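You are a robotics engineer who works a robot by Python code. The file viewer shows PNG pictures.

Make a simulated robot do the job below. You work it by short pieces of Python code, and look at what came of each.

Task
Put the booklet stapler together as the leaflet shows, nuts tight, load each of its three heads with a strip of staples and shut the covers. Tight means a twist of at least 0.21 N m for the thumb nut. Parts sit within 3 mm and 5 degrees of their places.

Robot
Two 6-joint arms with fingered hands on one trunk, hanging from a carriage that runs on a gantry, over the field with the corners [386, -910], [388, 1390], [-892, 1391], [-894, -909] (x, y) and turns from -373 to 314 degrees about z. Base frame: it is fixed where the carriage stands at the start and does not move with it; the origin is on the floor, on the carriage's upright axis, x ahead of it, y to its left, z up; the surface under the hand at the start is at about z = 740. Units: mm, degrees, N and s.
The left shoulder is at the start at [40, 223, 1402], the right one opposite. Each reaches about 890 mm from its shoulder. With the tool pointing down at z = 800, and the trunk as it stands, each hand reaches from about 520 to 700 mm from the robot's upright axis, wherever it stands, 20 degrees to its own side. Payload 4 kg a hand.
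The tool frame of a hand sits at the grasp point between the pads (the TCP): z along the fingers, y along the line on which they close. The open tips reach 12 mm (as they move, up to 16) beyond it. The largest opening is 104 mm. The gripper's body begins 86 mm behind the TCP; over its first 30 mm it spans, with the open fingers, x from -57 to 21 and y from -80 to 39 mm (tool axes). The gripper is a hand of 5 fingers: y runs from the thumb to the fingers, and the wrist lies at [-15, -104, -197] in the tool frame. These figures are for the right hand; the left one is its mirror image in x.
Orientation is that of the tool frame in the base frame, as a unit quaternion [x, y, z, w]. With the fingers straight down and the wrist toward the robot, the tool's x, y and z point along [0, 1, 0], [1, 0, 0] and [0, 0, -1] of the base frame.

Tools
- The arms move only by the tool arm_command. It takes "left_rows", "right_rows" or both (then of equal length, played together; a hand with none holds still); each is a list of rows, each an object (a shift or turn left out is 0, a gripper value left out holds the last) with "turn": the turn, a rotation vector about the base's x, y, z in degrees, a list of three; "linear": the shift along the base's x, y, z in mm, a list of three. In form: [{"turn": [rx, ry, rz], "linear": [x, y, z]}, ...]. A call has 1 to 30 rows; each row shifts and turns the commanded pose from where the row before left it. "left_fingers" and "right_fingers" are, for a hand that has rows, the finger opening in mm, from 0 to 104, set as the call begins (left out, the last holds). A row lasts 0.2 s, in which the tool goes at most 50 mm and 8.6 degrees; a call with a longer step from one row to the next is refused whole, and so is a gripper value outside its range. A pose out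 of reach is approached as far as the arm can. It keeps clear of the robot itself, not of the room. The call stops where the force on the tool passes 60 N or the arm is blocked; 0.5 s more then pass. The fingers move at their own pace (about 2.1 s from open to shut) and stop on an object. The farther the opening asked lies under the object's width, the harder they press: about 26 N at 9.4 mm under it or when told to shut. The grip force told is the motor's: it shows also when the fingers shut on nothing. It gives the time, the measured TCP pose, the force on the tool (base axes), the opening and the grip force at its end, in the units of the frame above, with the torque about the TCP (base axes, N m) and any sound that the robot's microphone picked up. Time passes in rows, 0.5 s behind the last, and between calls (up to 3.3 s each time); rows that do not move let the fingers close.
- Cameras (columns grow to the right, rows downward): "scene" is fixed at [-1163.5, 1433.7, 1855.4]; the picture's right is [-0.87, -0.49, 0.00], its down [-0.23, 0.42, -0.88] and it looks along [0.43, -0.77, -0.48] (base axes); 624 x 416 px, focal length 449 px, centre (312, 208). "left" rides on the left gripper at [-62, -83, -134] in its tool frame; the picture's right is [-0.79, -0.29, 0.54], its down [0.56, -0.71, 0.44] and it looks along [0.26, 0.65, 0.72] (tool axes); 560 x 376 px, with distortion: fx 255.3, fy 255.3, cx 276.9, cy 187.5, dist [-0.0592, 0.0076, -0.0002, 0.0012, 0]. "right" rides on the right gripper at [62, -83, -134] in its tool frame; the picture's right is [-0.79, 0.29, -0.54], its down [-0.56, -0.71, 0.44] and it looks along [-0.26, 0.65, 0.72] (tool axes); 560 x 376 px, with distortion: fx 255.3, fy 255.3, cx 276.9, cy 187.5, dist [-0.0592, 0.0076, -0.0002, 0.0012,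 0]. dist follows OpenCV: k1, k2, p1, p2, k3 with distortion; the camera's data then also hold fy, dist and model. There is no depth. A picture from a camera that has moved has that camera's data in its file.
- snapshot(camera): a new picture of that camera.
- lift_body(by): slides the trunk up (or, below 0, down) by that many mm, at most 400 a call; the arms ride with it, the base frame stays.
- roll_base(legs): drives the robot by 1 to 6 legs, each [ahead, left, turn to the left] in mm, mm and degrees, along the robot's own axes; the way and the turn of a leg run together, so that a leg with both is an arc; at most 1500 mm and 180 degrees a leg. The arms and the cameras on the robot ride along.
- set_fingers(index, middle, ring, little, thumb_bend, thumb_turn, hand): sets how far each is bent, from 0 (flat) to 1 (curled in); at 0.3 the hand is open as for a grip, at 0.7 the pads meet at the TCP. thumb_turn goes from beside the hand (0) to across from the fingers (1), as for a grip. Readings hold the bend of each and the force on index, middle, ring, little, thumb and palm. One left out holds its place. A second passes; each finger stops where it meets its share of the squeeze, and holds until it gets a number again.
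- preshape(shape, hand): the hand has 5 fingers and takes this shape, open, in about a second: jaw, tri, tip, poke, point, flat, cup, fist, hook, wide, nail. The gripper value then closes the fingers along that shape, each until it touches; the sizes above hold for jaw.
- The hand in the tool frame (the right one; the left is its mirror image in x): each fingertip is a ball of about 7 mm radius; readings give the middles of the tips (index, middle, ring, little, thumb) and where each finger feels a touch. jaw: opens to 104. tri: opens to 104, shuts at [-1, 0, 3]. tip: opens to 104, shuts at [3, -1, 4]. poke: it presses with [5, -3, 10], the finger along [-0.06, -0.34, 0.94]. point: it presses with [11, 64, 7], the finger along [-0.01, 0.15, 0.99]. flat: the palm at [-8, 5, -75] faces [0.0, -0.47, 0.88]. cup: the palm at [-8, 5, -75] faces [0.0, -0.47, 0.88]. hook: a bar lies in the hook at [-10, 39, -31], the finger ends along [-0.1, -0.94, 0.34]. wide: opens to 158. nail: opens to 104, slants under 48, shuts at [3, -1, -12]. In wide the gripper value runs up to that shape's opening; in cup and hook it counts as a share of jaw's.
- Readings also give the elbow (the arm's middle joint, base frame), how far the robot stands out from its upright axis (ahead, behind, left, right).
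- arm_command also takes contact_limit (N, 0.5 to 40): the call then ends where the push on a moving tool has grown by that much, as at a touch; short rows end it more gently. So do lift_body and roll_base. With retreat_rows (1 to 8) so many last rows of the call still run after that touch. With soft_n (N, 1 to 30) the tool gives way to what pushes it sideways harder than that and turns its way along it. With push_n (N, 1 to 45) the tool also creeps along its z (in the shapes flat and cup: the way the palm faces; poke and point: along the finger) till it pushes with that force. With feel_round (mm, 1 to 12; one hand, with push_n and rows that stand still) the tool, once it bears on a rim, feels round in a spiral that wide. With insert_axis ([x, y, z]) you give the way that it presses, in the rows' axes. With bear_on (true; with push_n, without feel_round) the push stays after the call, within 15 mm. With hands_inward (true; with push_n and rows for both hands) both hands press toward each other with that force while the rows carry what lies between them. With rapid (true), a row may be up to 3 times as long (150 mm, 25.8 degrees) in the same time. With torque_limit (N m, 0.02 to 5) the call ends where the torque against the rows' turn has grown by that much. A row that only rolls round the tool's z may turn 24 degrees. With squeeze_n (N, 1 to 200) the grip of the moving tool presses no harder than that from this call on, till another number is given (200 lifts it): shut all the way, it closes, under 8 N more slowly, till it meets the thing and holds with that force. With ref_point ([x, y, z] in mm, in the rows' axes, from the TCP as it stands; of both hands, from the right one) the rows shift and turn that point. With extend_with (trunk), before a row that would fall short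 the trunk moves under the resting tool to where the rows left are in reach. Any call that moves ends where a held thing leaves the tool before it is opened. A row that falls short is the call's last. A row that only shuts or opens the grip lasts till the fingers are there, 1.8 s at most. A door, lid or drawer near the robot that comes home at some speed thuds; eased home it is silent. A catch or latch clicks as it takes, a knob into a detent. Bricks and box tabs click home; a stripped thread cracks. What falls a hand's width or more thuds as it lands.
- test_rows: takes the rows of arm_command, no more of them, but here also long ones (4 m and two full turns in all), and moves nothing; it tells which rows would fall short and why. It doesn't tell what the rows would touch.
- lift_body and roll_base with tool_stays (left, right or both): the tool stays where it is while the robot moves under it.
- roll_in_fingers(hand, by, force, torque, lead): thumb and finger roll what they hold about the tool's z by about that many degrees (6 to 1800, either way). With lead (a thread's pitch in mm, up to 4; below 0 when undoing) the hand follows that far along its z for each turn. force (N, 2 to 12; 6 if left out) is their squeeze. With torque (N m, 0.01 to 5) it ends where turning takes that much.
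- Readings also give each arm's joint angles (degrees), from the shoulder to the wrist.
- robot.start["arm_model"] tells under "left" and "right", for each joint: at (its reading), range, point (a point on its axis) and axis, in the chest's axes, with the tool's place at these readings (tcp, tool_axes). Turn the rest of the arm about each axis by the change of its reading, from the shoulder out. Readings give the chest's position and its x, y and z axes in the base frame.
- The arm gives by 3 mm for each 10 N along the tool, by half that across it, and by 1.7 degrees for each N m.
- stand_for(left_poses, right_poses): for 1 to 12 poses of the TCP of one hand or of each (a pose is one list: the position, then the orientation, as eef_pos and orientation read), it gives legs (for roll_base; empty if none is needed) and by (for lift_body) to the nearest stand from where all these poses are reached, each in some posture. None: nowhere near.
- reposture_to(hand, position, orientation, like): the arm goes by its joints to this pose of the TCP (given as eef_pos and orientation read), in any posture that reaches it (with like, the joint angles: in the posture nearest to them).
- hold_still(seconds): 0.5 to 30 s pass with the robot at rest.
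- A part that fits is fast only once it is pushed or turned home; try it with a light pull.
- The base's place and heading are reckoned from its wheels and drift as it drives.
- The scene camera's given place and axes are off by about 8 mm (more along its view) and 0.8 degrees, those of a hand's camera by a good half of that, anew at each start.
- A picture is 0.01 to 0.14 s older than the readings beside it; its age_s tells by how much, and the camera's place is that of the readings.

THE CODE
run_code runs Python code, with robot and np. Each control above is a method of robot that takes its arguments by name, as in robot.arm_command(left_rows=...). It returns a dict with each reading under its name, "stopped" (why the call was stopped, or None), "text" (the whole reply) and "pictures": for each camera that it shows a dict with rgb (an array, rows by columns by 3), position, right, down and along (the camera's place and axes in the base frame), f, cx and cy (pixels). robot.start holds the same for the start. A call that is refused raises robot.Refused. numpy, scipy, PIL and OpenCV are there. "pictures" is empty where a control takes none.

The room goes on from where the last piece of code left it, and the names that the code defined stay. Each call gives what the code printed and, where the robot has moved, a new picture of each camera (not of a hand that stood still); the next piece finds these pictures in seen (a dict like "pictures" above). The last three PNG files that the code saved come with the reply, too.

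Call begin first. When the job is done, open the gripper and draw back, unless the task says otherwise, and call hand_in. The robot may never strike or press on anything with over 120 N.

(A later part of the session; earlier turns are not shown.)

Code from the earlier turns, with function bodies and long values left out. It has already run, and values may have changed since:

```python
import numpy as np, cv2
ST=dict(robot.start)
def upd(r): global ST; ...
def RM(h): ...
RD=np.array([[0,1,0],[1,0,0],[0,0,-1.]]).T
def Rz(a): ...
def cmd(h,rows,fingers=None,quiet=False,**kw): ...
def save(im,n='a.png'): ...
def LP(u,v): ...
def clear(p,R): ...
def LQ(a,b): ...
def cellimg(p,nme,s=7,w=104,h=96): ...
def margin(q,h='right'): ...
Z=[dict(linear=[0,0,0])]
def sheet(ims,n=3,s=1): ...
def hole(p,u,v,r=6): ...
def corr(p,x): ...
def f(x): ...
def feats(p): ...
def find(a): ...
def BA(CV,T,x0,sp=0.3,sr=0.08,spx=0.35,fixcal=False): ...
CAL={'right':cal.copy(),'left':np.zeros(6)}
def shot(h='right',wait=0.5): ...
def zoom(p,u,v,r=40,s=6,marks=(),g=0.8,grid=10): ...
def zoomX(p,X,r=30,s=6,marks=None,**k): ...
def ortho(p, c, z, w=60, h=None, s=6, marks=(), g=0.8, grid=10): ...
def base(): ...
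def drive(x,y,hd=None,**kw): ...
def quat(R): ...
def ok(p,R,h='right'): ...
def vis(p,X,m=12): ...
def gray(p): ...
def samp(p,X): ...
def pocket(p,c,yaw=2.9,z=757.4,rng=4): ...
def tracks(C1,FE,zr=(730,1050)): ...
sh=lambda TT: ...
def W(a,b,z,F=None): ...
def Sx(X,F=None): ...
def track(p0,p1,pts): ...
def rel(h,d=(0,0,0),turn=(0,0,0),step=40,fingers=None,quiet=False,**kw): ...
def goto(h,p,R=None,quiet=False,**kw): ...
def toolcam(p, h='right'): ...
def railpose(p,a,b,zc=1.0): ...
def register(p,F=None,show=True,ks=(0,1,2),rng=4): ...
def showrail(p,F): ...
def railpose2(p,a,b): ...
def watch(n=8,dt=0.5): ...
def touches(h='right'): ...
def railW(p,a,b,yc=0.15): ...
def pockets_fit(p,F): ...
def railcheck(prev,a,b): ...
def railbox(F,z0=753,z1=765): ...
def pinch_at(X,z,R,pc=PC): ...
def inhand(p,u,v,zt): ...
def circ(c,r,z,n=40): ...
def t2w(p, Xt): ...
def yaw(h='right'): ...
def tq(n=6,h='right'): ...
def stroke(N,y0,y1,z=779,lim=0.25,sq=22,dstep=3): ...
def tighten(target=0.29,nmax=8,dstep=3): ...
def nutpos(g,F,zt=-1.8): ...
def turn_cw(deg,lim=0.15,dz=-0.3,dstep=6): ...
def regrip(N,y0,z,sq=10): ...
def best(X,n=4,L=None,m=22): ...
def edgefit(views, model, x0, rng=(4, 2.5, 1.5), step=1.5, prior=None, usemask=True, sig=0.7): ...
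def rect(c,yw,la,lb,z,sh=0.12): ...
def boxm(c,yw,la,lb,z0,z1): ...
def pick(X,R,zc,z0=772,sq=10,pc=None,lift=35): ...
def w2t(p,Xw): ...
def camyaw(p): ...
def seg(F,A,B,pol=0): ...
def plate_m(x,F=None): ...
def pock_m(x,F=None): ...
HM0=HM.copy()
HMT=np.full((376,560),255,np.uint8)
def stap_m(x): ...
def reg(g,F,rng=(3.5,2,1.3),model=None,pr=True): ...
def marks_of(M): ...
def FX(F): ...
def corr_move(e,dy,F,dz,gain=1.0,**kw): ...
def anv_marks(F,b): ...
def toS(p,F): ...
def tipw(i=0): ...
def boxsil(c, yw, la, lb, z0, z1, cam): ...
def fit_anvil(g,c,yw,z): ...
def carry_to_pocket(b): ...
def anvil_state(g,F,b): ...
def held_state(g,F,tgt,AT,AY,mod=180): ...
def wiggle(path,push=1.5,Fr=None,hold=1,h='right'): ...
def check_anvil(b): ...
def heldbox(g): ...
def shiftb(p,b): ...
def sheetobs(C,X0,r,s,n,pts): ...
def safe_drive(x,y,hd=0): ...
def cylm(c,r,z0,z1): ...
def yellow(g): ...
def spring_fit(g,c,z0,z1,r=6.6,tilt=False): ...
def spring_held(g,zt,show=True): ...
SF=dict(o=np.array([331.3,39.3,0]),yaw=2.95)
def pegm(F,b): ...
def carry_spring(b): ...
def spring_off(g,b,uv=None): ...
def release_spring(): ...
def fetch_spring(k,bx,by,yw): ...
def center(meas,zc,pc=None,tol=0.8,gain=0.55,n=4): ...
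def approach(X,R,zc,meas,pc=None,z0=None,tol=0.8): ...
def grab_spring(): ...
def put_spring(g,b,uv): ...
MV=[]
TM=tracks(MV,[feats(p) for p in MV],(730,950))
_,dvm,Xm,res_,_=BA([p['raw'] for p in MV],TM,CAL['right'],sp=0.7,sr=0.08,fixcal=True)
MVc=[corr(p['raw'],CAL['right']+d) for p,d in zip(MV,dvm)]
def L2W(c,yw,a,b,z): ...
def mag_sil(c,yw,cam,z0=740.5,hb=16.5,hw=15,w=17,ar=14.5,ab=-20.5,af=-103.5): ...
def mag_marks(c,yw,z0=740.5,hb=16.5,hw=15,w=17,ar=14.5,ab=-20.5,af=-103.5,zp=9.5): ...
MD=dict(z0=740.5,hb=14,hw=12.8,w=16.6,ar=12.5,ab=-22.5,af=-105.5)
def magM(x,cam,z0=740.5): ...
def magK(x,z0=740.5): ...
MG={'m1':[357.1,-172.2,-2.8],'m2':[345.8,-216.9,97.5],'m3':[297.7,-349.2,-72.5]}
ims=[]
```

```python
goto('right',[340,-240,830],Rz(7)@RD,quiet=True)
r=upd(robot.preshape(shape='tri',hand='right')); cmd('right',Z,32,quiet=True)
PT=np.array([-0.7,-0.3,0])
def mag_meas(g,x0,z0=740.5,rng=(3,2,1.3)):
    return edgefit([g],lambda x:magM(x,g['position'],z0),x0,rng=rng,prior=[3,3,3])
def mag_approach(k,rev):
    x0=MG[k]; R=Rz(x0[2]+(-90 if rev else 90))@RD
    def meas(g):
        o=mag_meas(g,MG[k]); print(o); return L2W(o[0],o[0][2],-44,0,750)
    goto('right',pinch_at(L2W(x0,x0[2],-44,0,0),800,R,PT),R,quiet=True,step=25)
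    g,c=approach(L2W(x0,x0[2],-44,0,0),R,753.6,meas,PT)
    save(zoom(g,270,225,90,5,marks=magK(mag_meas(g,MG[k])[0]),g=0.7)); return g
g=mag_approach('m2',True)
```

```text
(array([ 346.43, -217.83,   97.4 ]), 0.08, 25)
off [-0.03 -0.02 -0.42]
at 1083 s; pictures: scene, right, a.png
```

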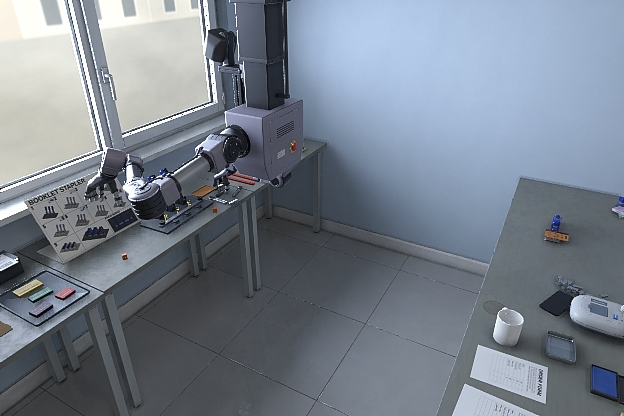

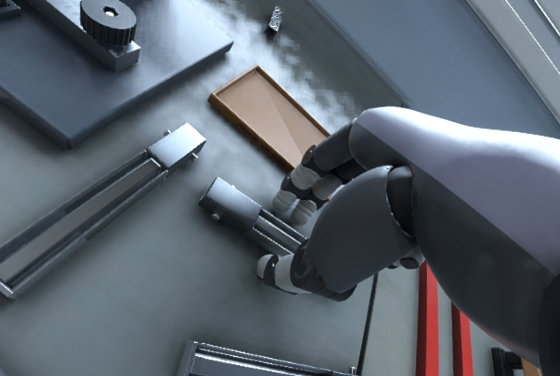

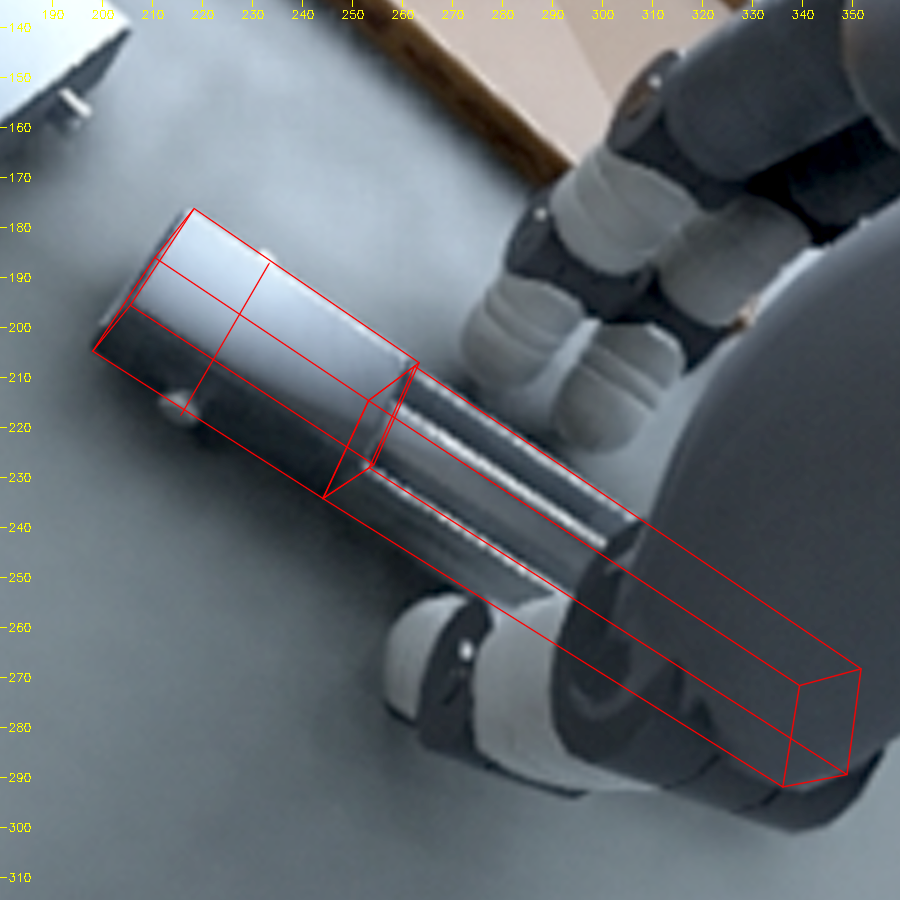

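```python
cmd('right',Z*4,0,squeeze_n=9); print(touches())
H0=shot(); zc0=(H0['tp'][2]+t2w(H0,[0,0,0])[2]+2*753.9)/4; print(H0['tp'],t2w(H0,[0,0,0]))
rel('right',[0,0,30],step=6); H1=shot(); print(touches(),ST['right_mean force'])
pts=np.array([[217,178.],[214,216],[255,225]])
for i in range(5):
    g=shot(wait=1); print((track(H0,g,pts)-pts).ravel(),ST['right_finger forces'])
xm=mag_meas(H0,MG['m2'])[0]
def rigid(g0,g,marks): return [t2w(g,w2t(g0,np.atleast_2d(m))) for m in marks]
save(np.hstack([zoom(a,250,215,60,6,marks=rigid(H0,a,magK(xm)),g=0.7) for a in(H0,g)]))
```

```text
right t=1084.5 p=[ 351.8 -259.8  753.8] F=[0.4, -0.1, -0.5] T=[0.0, 0.01, 0.02] gap=12.6 gf=8.9 ff=[5.3, 4.3, 0.1, 0.1, 9.5, 0.1] stop=None right joints allow a turn about the tool's z of: [140.0, -90.0]
[array([7. , 8.3, 3.8]), array([-9.7,  8.9,  3.6]), array([-0.1, -9.6,  2.8])]
[ 351.8 -259.8  753.8] [ 352.25 -260.74  753.86]
right t=1086.3 p=[ 352.3 -259.8  785.1] F=[-0.8, 0.5, -1.5] T=[-0.03, 0.0, 0.0] gap=12.9 gf=8.7 ff=[5.2, 4.3, 0.1, 0.0, 9.5, 0.0] stop=None right joints allow a turn about the tool's z of: [150.0, -100.0]
[array([6.7, 8.1, 4.5]), array([-9.8,  8.1,  3.7]), array([ 0.6, -9.5,  3.5])] [-0.01, 0.04, -0.55]
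[-0.08  0.5   5.68  3.27 -0.23 -0.3 ] [5.3, 4.3, 0.1, 0.0, 9.5, 0.1]
[-0.06  0.73  0.27 -0.08 -0.27 -0.37] [5.3, 4.4, 0.0, 0.0, 9.6, 0.1]
[-0.08  0.5   4.89  2.73 -0.23 -0.3 ] [5.2, 4.2, 0.0, 0.1, 9.6, 0.0]
[ 0.34 -1.63 13.82  6.55 -0.95 -1.48] [5.9, 3.5, 0.0, 0.0, 9.2, 0.1]
[  7.84  77.26   4.31 -13.98  -7.81 -23.92] [5.3, 3.4, 0.0, 0.0, 8.6, 0.1]
at 1092 s; pictures: scene, right, a.png
```

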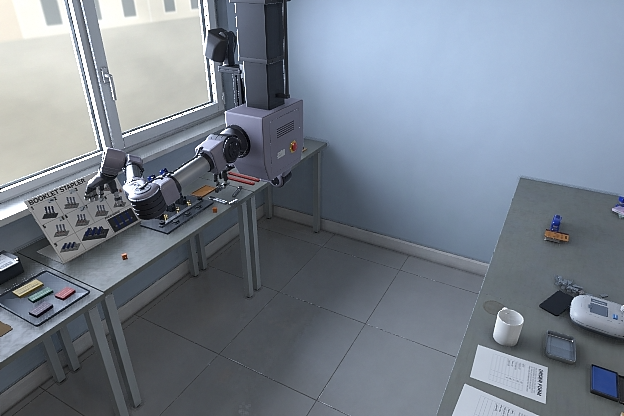

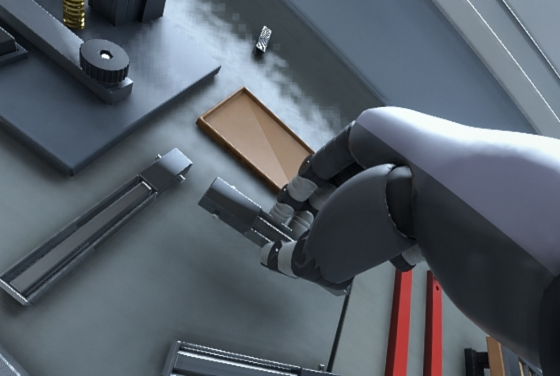

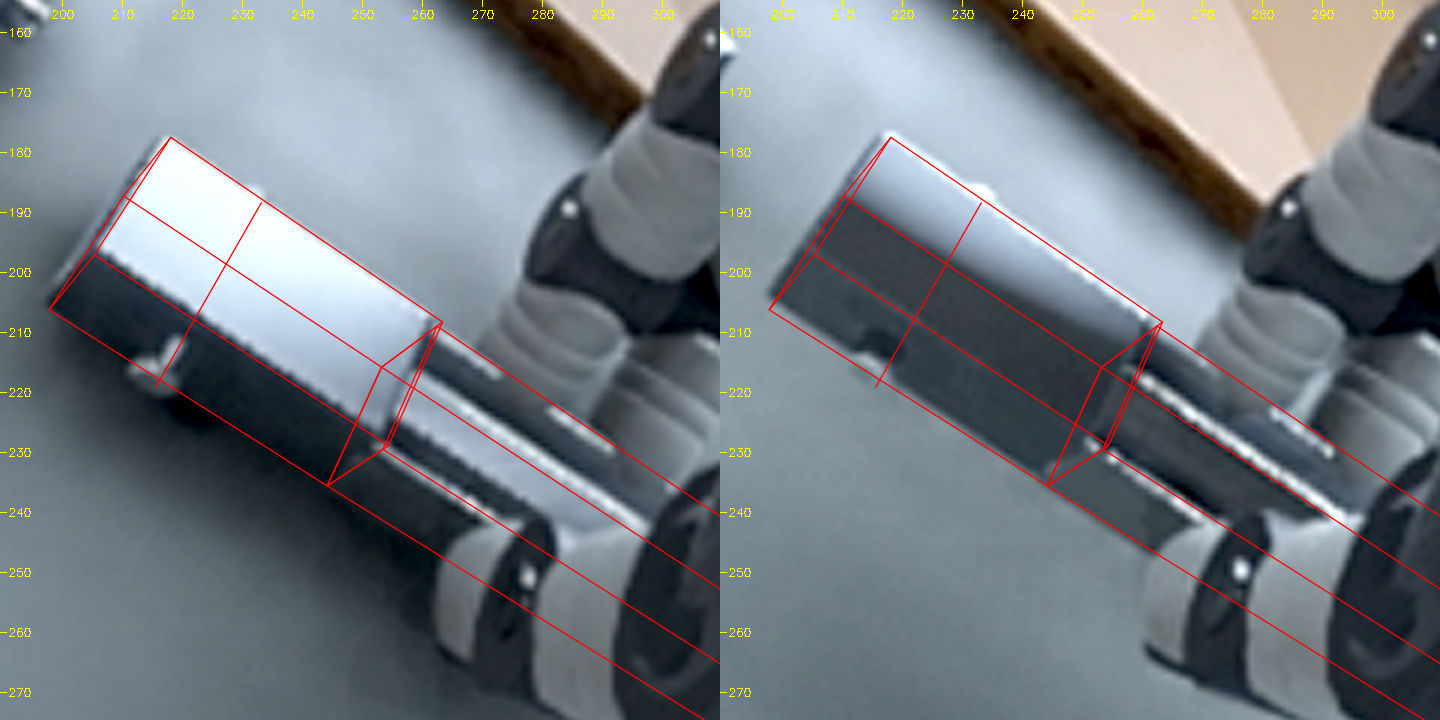

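```python
MD.update(ar=11.8,ab=-23.2,af=-106.2)
xm=mag_meas(H0,[*L2W(xm,xm[2],0.7,0,0)[:2],xm[2]])[0]
MT=w2t(H0,[xm[0],xm[1],740.5]); MY=xm[2]-camyaw(H0); print(MT,MY)
rel('right',[-15,0,50],step=12,quiet=True)
safe_drive(-140,320)
R=Rz(SF['yaw']-MY)@RD
print(ok(W(57,-85,792),R),ok(W(20,-85,835),R))
goto('right',pinch_at(W(40,-85,0),840,R,MT),R,step=15,astep=5,quiet=True)
goto('right',pinch_at(W(75,-85,0),822,R,MT),R,step=8,contact_limit=3)
def tower_marks(F,b):
    M=[]
    for sb in(1,-1):
        for a0,a1 in((87.3,96),(106.5,115)):
            M.append(np.array([W(a,b+sb*bb,794.3,F) for a,bb in((a0,9),(a1,9),(a1,14),(a0,14),(a0,9))]))
    M.append(np.array([W(a,b+bb,779,F) for a,bb in((88,9),(114.5,9),(114.5,-9),(88,-9),(88,9))]))
    return M
def heldmag(g):
    c=t2w(g,MT); return magK([c[0],c[1],MY+camyaw(g)],c[2])
g=shot(); save(zoom(g,205,205,70,7,marks=heldmag(g)+tower_marks(SF,-85),g=0.6))
```

```text
[43.18 -1.01 13.35] 89.92903133088932
base [-139.4   320.5    -0.15] R [374.8   1.4 836.3] L [ 324.9  742.2 1051.9] None 
(True, [23.0, -2.0, 0.0, 68.0, -39.0, -89.0, 87.0], np.float64(0.0)) (True, [18.0, -2.0, 0.0, 84.0, -39.0, -97.0, 81.0], np.float64(0.0))
right t=1104.5 p=[368.2 -44.4 823. ] F=[0.2, 0.3, -1.0] T=[0.01, 0.06, 0.0] gap=12.4 gf=9.2 ff=[5.6, 3.6, 0.0, 0.1, 9.1, 0.1] stop=None err [0.7  0.61 1.  ] [-0.23  0.11  0.19] []
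at 1105 s; pictures: scene, right, left, a.png
```

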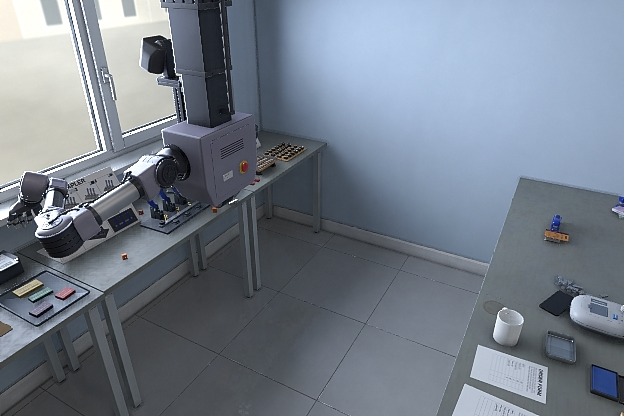

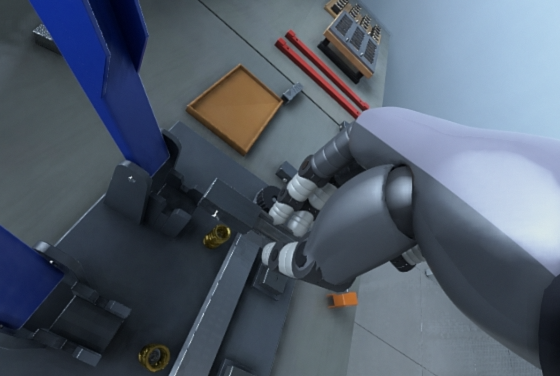

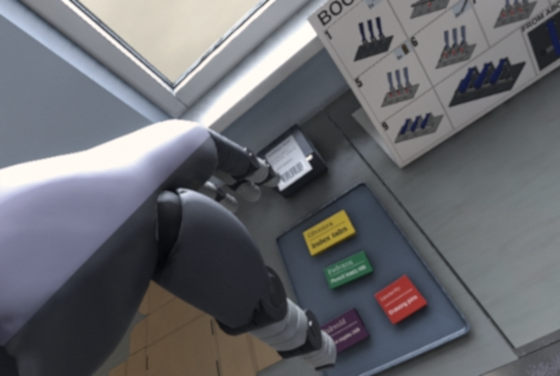

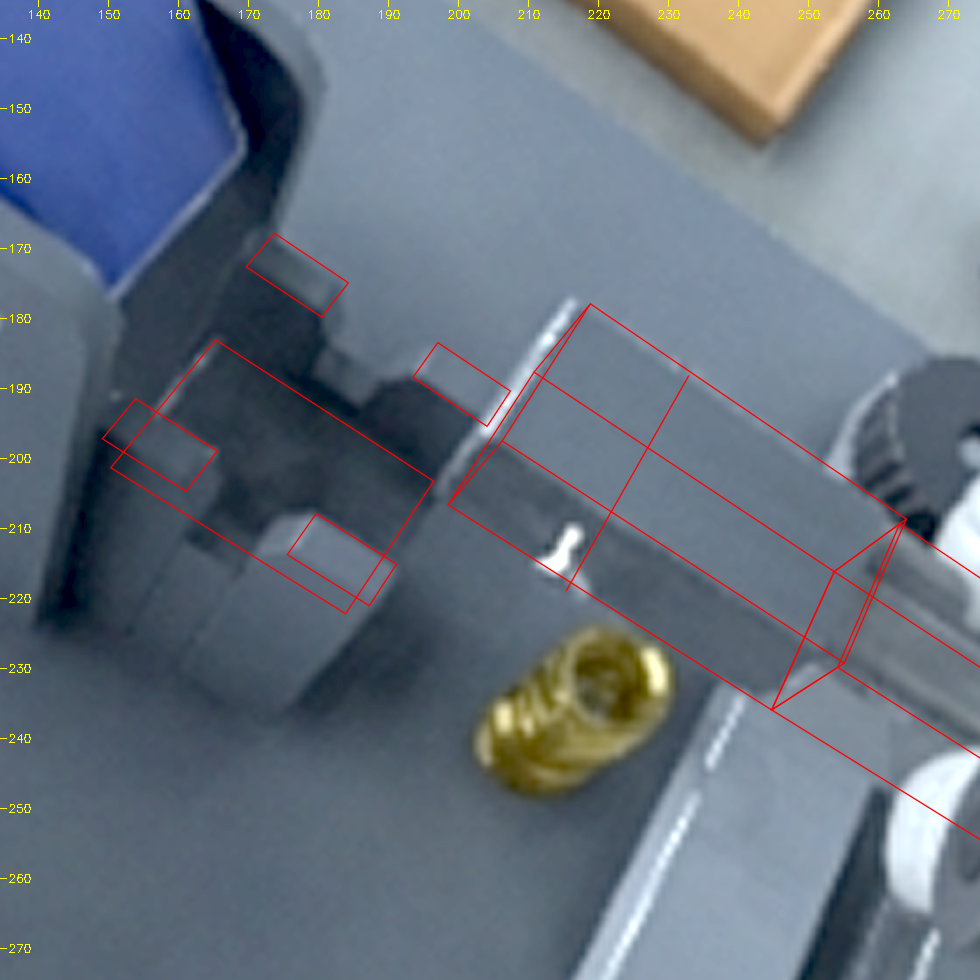

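```python
MD.update(ar=13.2,ab=-22,af=-105)
e=W(101,-85,798)-t2w(g,MT); print(e)
rel('right',[e[0],e[1],0],step=6,contact_limit=3,quiet=True); rel('right',[0,0,e[2]],step=3,contact_limit=3)
g=shot(); print(Sx(t2w(g,MT)),MY+camyaw(g))
save(np.hstack([zoom(g,222,200,40,9,marks=m,g=0.6) for m in(heldmag(g)+tower_marks(SF,-85),[])]))
```

```text
[ 25.59   0.81 -11.07]
right t=1107.7 p=[392.7 -44.3 810.2] F=[-0.7, -0.2, -1.2] T=[-0.01, 0.0, -0.01] gap=12.4 gf=9.4 ff=[5.7, 3.6, 0.0, 0.0, 9.1, 0.0] stop=None right joints allow a turn about the tool's z of: [70.0, -210.0]
[100.22 -85.01 797.39] 3.085489742711175
at 1108 s; pictures: scene, right, a.png
```

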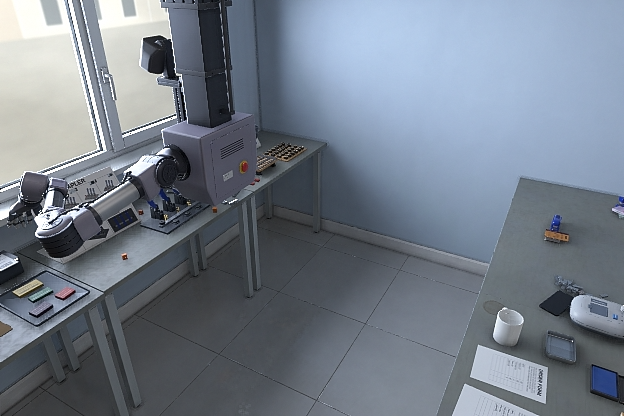

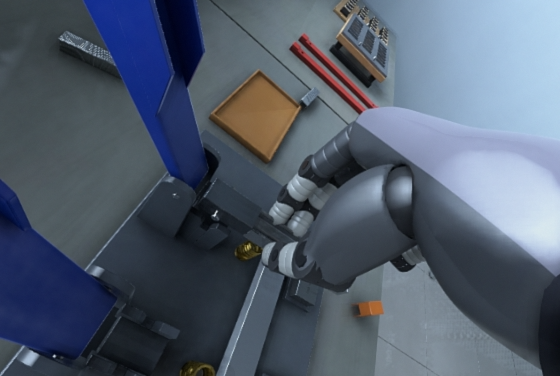

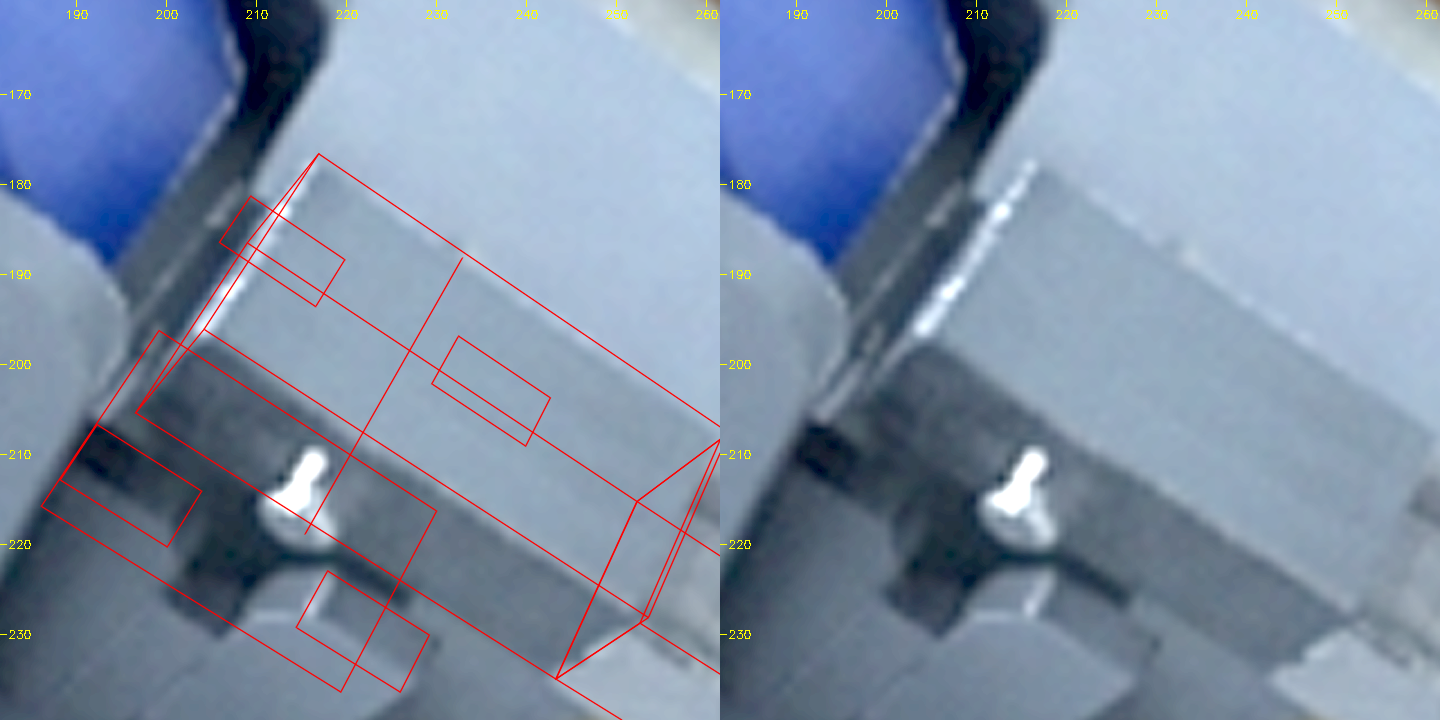

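```python
rel('right',Rz(SF['yaw'])@[0.3,-0.5,0],quiet=True)
r=rel('right',[0,0,-22],step=0.8,contact_limit=2)
g=shot(); print(Sx(t2w(g,MT)),MY+camyaw(g),ST['right_mean force'],touches())
save(np.hstack([zoom(g,222,200,40,9,marks=m,g=0.6) for m in(heldmag(g)+tower_marks(SF,-85),[])]))
```

```text
right t=1113.9 p=[393.9 -44.6 793.2] F=[-0.5, -0.1, 1.1] T=[-0.02, -0.02, -0.01] gap=12.5 gf=9.7 ff=[5.8, 2.9, 0.0, 0.0, 8.9, 0.0] stop=stopped in row 24 (right hand): the force on the tool changed by as much as was asked; the commanded pose now lies on the row's line, as far along as the tool got right joints allow a turn about the tool's z of: [70.0, -200.0] | stopped in row 24 (right hand): the force on the tool changed by as much as was asked; the commanded pose now lies on the row's line, as far along as the tool got
[100.93 -85.02 780.12] 3.1955609923053885 [-0.31, -0.21, 0.73] [array([7.2, 7.3, 3.9]), array([-10.1,   7.9,   4. ]), array([ 0.5, -9.9,  3.7])]
at 1114 s; pictures: scene, right, a.png
```

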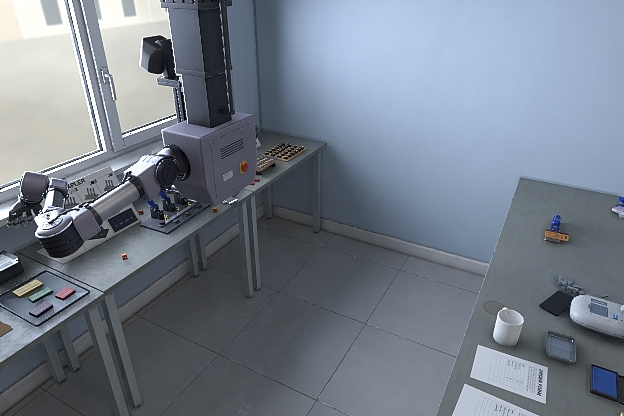

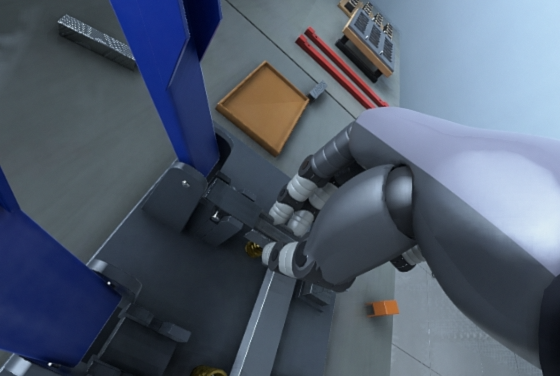

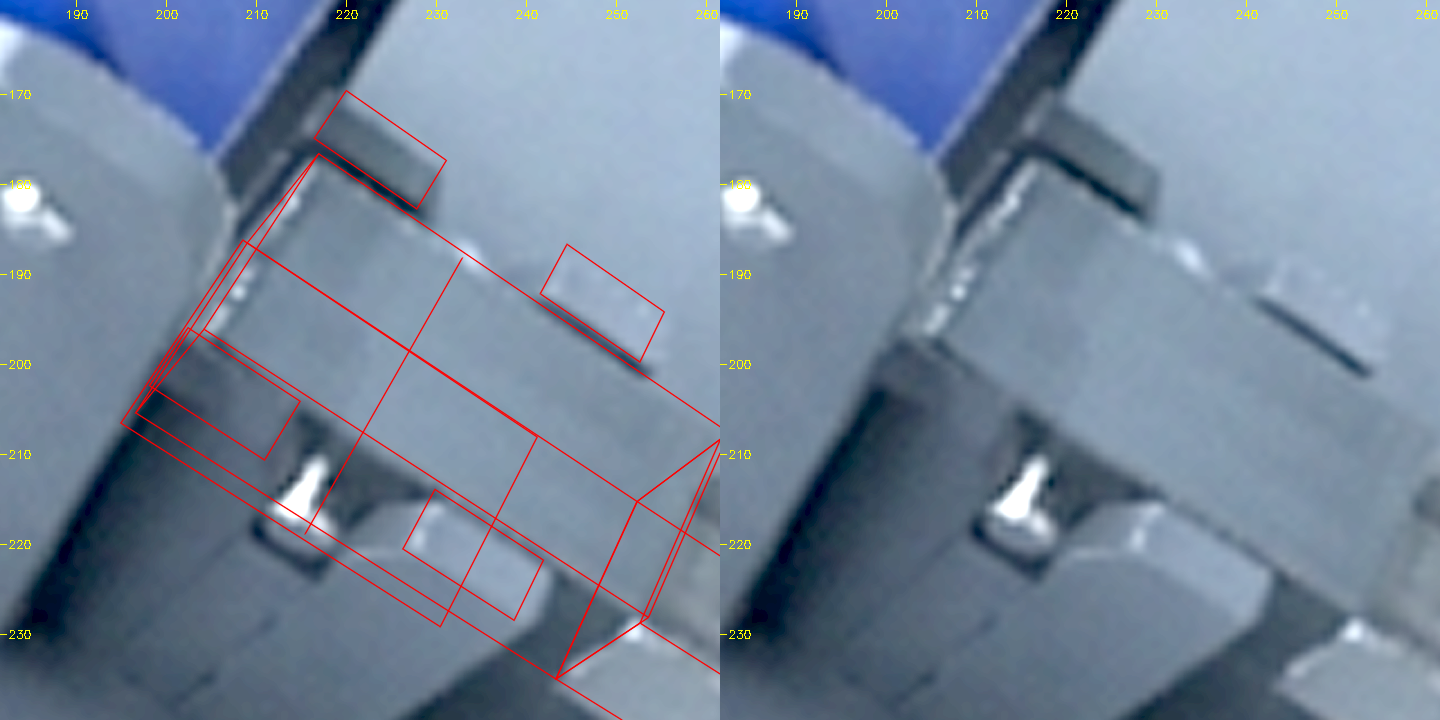

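```python
r=cmd('right',Z*10,push_n=4,insert_axis=[0,0,-1])
gP=shot()
rel('right',[0,0,1.2],quiet=True); cmd('right',Z*3,30,quiet=True); rel('right',[-3,0,25],step=5,quiet=True)
g=shot()
def placed(F,b,z=779.5): c=W(101,b,0,F); return magK([c[0],c[1],F['yaw']],z)
save(np.hstack([zoom(gP,222,200,40,8,g=0.6),zoomX(g,W(90,-85,786),40,8,marks=placed(SF,-85),g=0.6)]))
goto('right',W(20,-60,850),RM('right'),quiet=True)
goto('right',W(-10,-90,840),Rz(10)@RD,quiet=True,step=25)
g=shot(); save(zoomX(g,W(55,-85,786),75,6,marks=placed(SF,-85),g=0.6),'b.png')
```

```text
right t=1116.5 p=[393.8 -44.4 792.9] F=[-1.2, 0.0, 3.6] T=[0.02, 0.0, 0.01] gap=12.7 gf=9.2 ff=[5.7, 2.9, 0.1, 0.0, 9.6, 0.0] stop=None right joints allow a turn about the tool's z of: [60.0, -200.0] | heard: snap
at 1127 s; pictures: scene, right, a.png, b.png
```

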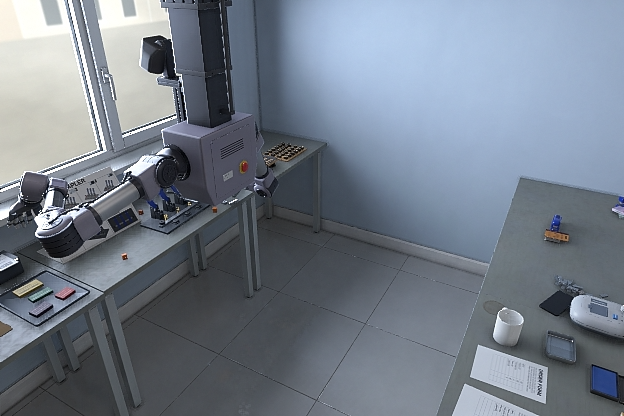

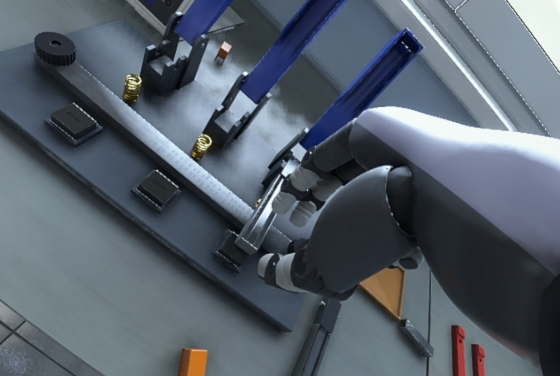

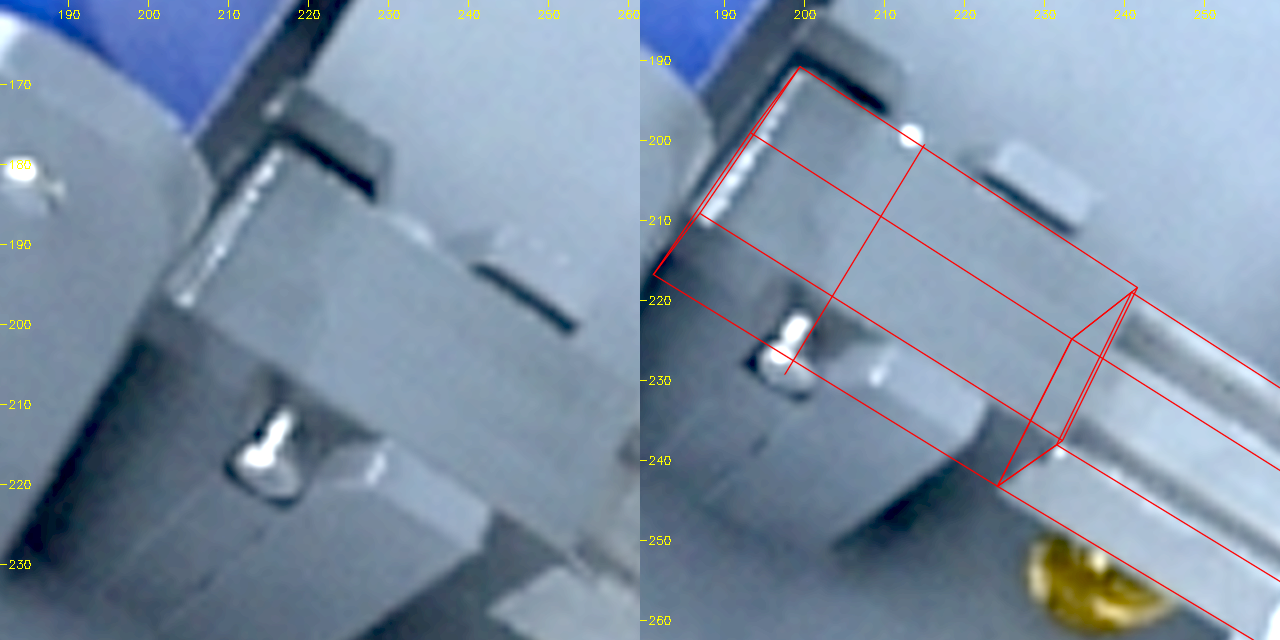

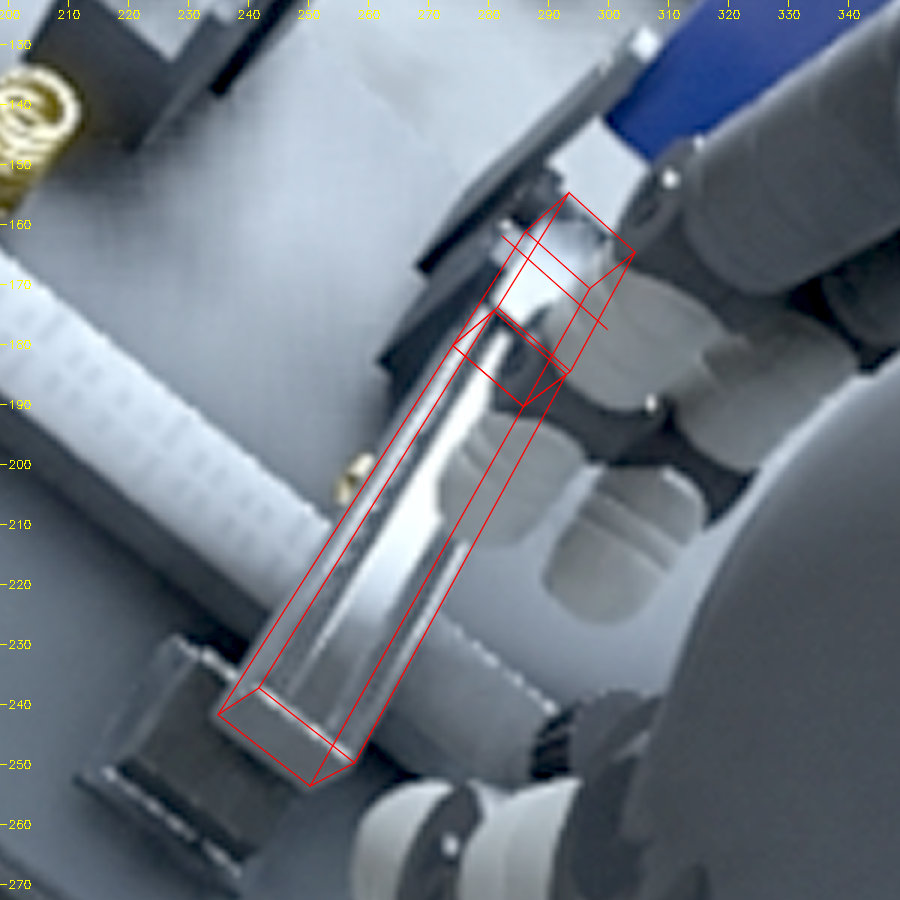

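```python
_cmd=cmd
def cmd(h,rows,fingers=None,quiet=False,**kw):
    r=_cmd(h,rows,fingers,quiet=quiet,**kw)
    if quiet:
        for l in r['text'].split('\n'):
            if 'heard' in l: print('!!',l,ST['clock'])
    return r
r=upd(robot.preshape(shape='poke',hand='right')); upd(robot.hold_still(seconds=2)); print(ST['right_fingertips'][0])
R=Rz(10)@RD; FP=np.array([4.9,-0.3,3.0])
goto('right',W(0,0,800)-R@FP,R,quiet=True,step=20)
goto('right',W(0,0,780)-R@FP,R,quiet=True,step=10)
r=rel('right',[0,0,-10],step=1,contact_limit=2,quiet=True); print(Sx(tipw()))
for f_ in(5,10,15):
    r=cmd('right',Z*8,push_n=f_,insert_axis=[0,0,-1]); print(Sx(tipw()))
rel('right',[0,0,35],step=8,quiet=True)
```

```text
[4.2, 0.2, 2.8]
[ -0.65  -0.3  773.31]
right t=1138.6 p=[331.5  34.4 777.6] F=[-2.3, 0.4, 6.4] T=[0.1, 0.04, 0.03] gap=0.0 gf=0.1 ff=[6.3, 0.0, 0.1, 0.0, 0.0, 0.1] stop=None right joints allow a turn about the tool's z of: [70.0, -100.0]
[ -2.64  -0.49 775.92]
right t=1140.4 p=[332.6  33.8 777.8] F=[-3.5, 1.1, 10.2] T=[0.12, 0.03, 0.02] gap=0.0 gf=0.2 ff=[11.2, 0.1, 0.0, 0.1, 0.1, 0.0] stop=None right joints allow a turn about the tool's z of: [70.0, -110.0]
[ -0.3   -0.68 774.21]
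right t=1142.5 p=[334.   34.1 778.6] F=[-3.2, 1.2, 15.9] T=[0.18, 0.05, 0.04] gap=0.0 gf=0.0 ff=[15.8, 0.1, 0.1, 0.0, 0.0, 0.0] stop=None right joints allow a turn about the tool's z of: [70.0, -110.0]
[  1.59  -1.   777.51]
at 1144 s; pictures: scene, right
```

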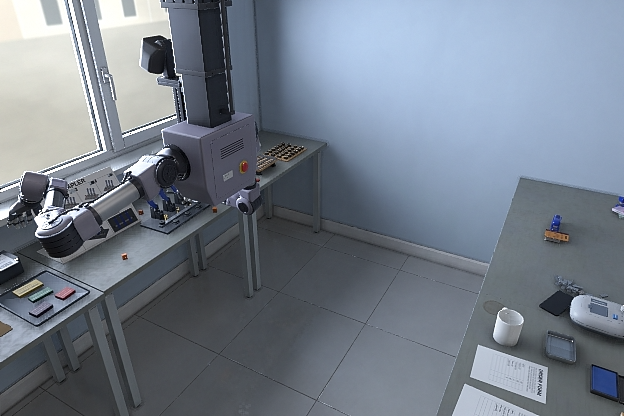

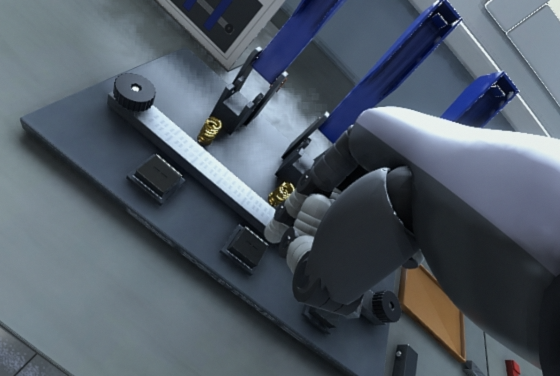

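```python
goto('right',[320,20,850],Rz(0)@RD,quiet=True)
r=upd(robot.preshape(shape='tri',hand='right')); cmd('right',Z,29,quiet=True)
safe_drive(-200,200)
for k in MG: MG[k][:2]=L2W(MG[k],MG[k][2],0.0,0,0)[:2]
R=Rz(-92.7)@RD; print(ok([313,-170,753],R),ok([313,-170,840],R))
goto('right',[313,-172,845],R,quiet=True,step=25)
g=mag_approach('m1',True)
```

```text
base [-199.2   200.2    -0.16] R [ 260.5 -100.9  848.7] L [ 265.2  621.5 1052.2] None 
(True, [22.0, -1.0, 0.0, 63.0, -38.0, -88.0, 96.0], np.float64(0.0)) (True, [23.0, -1.0, 0.0, 78.0, -39.0, -100.0, 86.0], np.float64(0.0))
(array([ 355.09, -171.66,   -2.4 ]), 0.19, 34)
off [-2.65  0.   -0.61]
(array([ 356.45, -171.85,   -3.06]), 0.15, 27)
off [-0.47  0.28  0.78]
at 1162 s; pictures: scene, right, left, a.png
```

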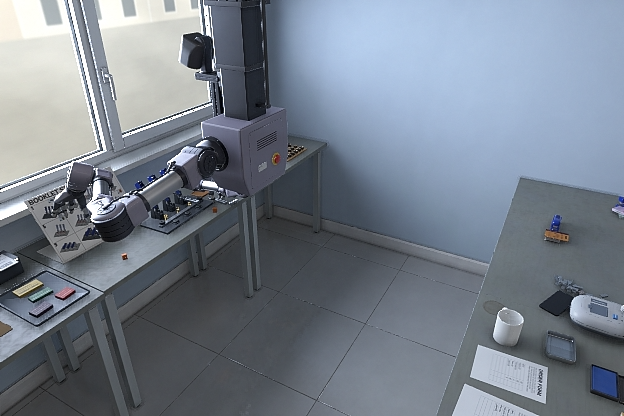

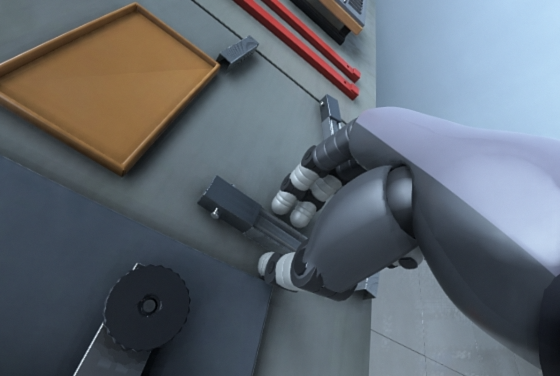

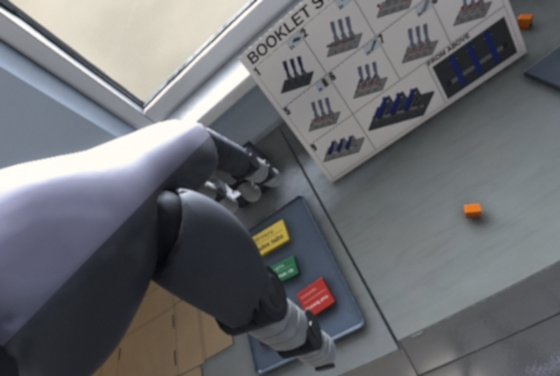

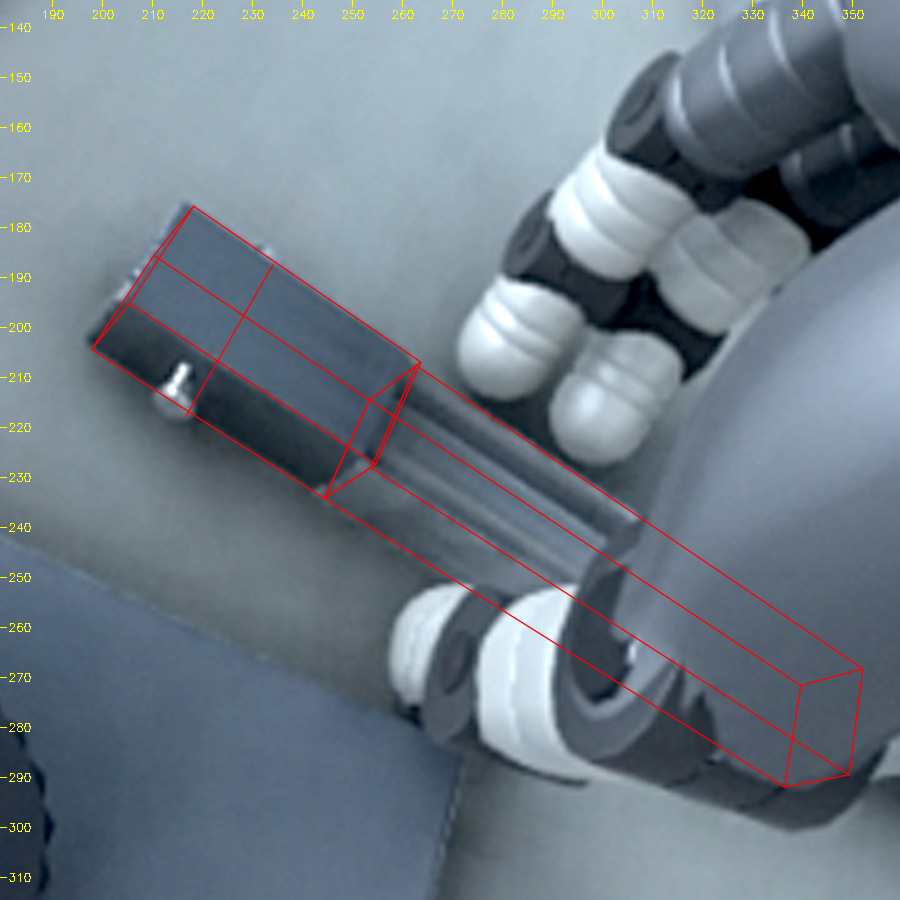

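```python
cmd('right',Z*4,0,squeeze_n=9); print(touches())
H0=shot(); print(H0['tp'],t2w(H0,[0,0,0]))
rel('right',[0,0,30],step=6,quiet=True); H1=shot(); print(touches(),ST['right_mean force'])
xm=mag_meas(H0,MG['m1'])[0]; xm[:2]=L2W(xm,xm[2],1.1,0,0)[:2]
MT=w2t(H0,[xm[0],xm[1],740.5]); MY=xm[2]-camyaw(H0); print(MT,MY)
im=np.hstack([zoom(a,240,210,50,6,marks=heldmag(a),g=0.7) for a in(H0,H1)]); save(im,'b.png')
rel('right',[-10,0,62],step=12,quiet=True)
safe_drive(-150,485)
R=Rz(SF['yaw']-MY)@RD
goto('right',pinch_at(W(40,85,0),840,R,MT),R,step=15,astep=5,quiet=True)
goto('right',pinch_at(W(75,85,0),822,R,MT),R,step=8,contact_limit=3,quiet=True)
g=shot(); im=zoom(g,190,200,40,9,marks=heldmag(g)+tower_marks(SF,85),g=0.6)
e=W(101,85,798)-t2w(g,MT); print(e)
rel('right',[e[0],e[1],0],step=6,contact_limit=3,quiet=True); rel('right',[0,0,e[2]],step=3,contact_limit=3)
g=shot(); print(Sx(t2w(g,MT)),MY+camyaw(g))
save(np.hstack([im,zoom(g,222,200,40,9,marks=heldmag(g)+tower_marks(SF,85),g=0.6)]))
```

```text
right t=1163.7 p=[ 314.3 -170.9  752.5] F=[0.1, -0.3, 1.0] T=[-0.01, 0.0, -0.01] gap=11.3 gf=9.5 ff=[4.3, 4.8, 0.0, 0.0, 9.6, 0.0] stop=None right joints allow a turn about the tool's z of: [60.0, -200.0]
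[array([6.8, 8.4, 4.4]), array([-9.8,  7.2,  3.9]), array([-0.9, -9.6,  4.4])]
[ 314.2 -170.9  752.5] [ 313.8  -170.24  753.74]
[array([6.8, 7.5, 3.7]), array([-8.9,  6.5,  3.9]), array([ -0.5, -10.7,   3.7])] [0.31, -0.22, -0.45]
[43.95  0.09 13.1 ] 88.79062027754104
base [-151.2   490.     -0.15] R [351.9 117.5 845.1] L [ 314.4  910.5 1052.3] None 
[ 25.07   0.47 -11.54]
right t=1178.5 p=[383.3 125.7 810.8] F=[0.4, 0.2, -0.7] T=[0.01, 0.0, -0.03] gap=11.8 gf=8.9 ff=[4.6, 4.7, 0.1, 0.0, 9.3, 0.0] stop=None right joints allow a turn about the tool's z of: [80.0, -210.0]
[100.23  84.24 797.79] 3.169389619701306
at 1179 s; pictures: scene, right, left, b.png, a.png
```

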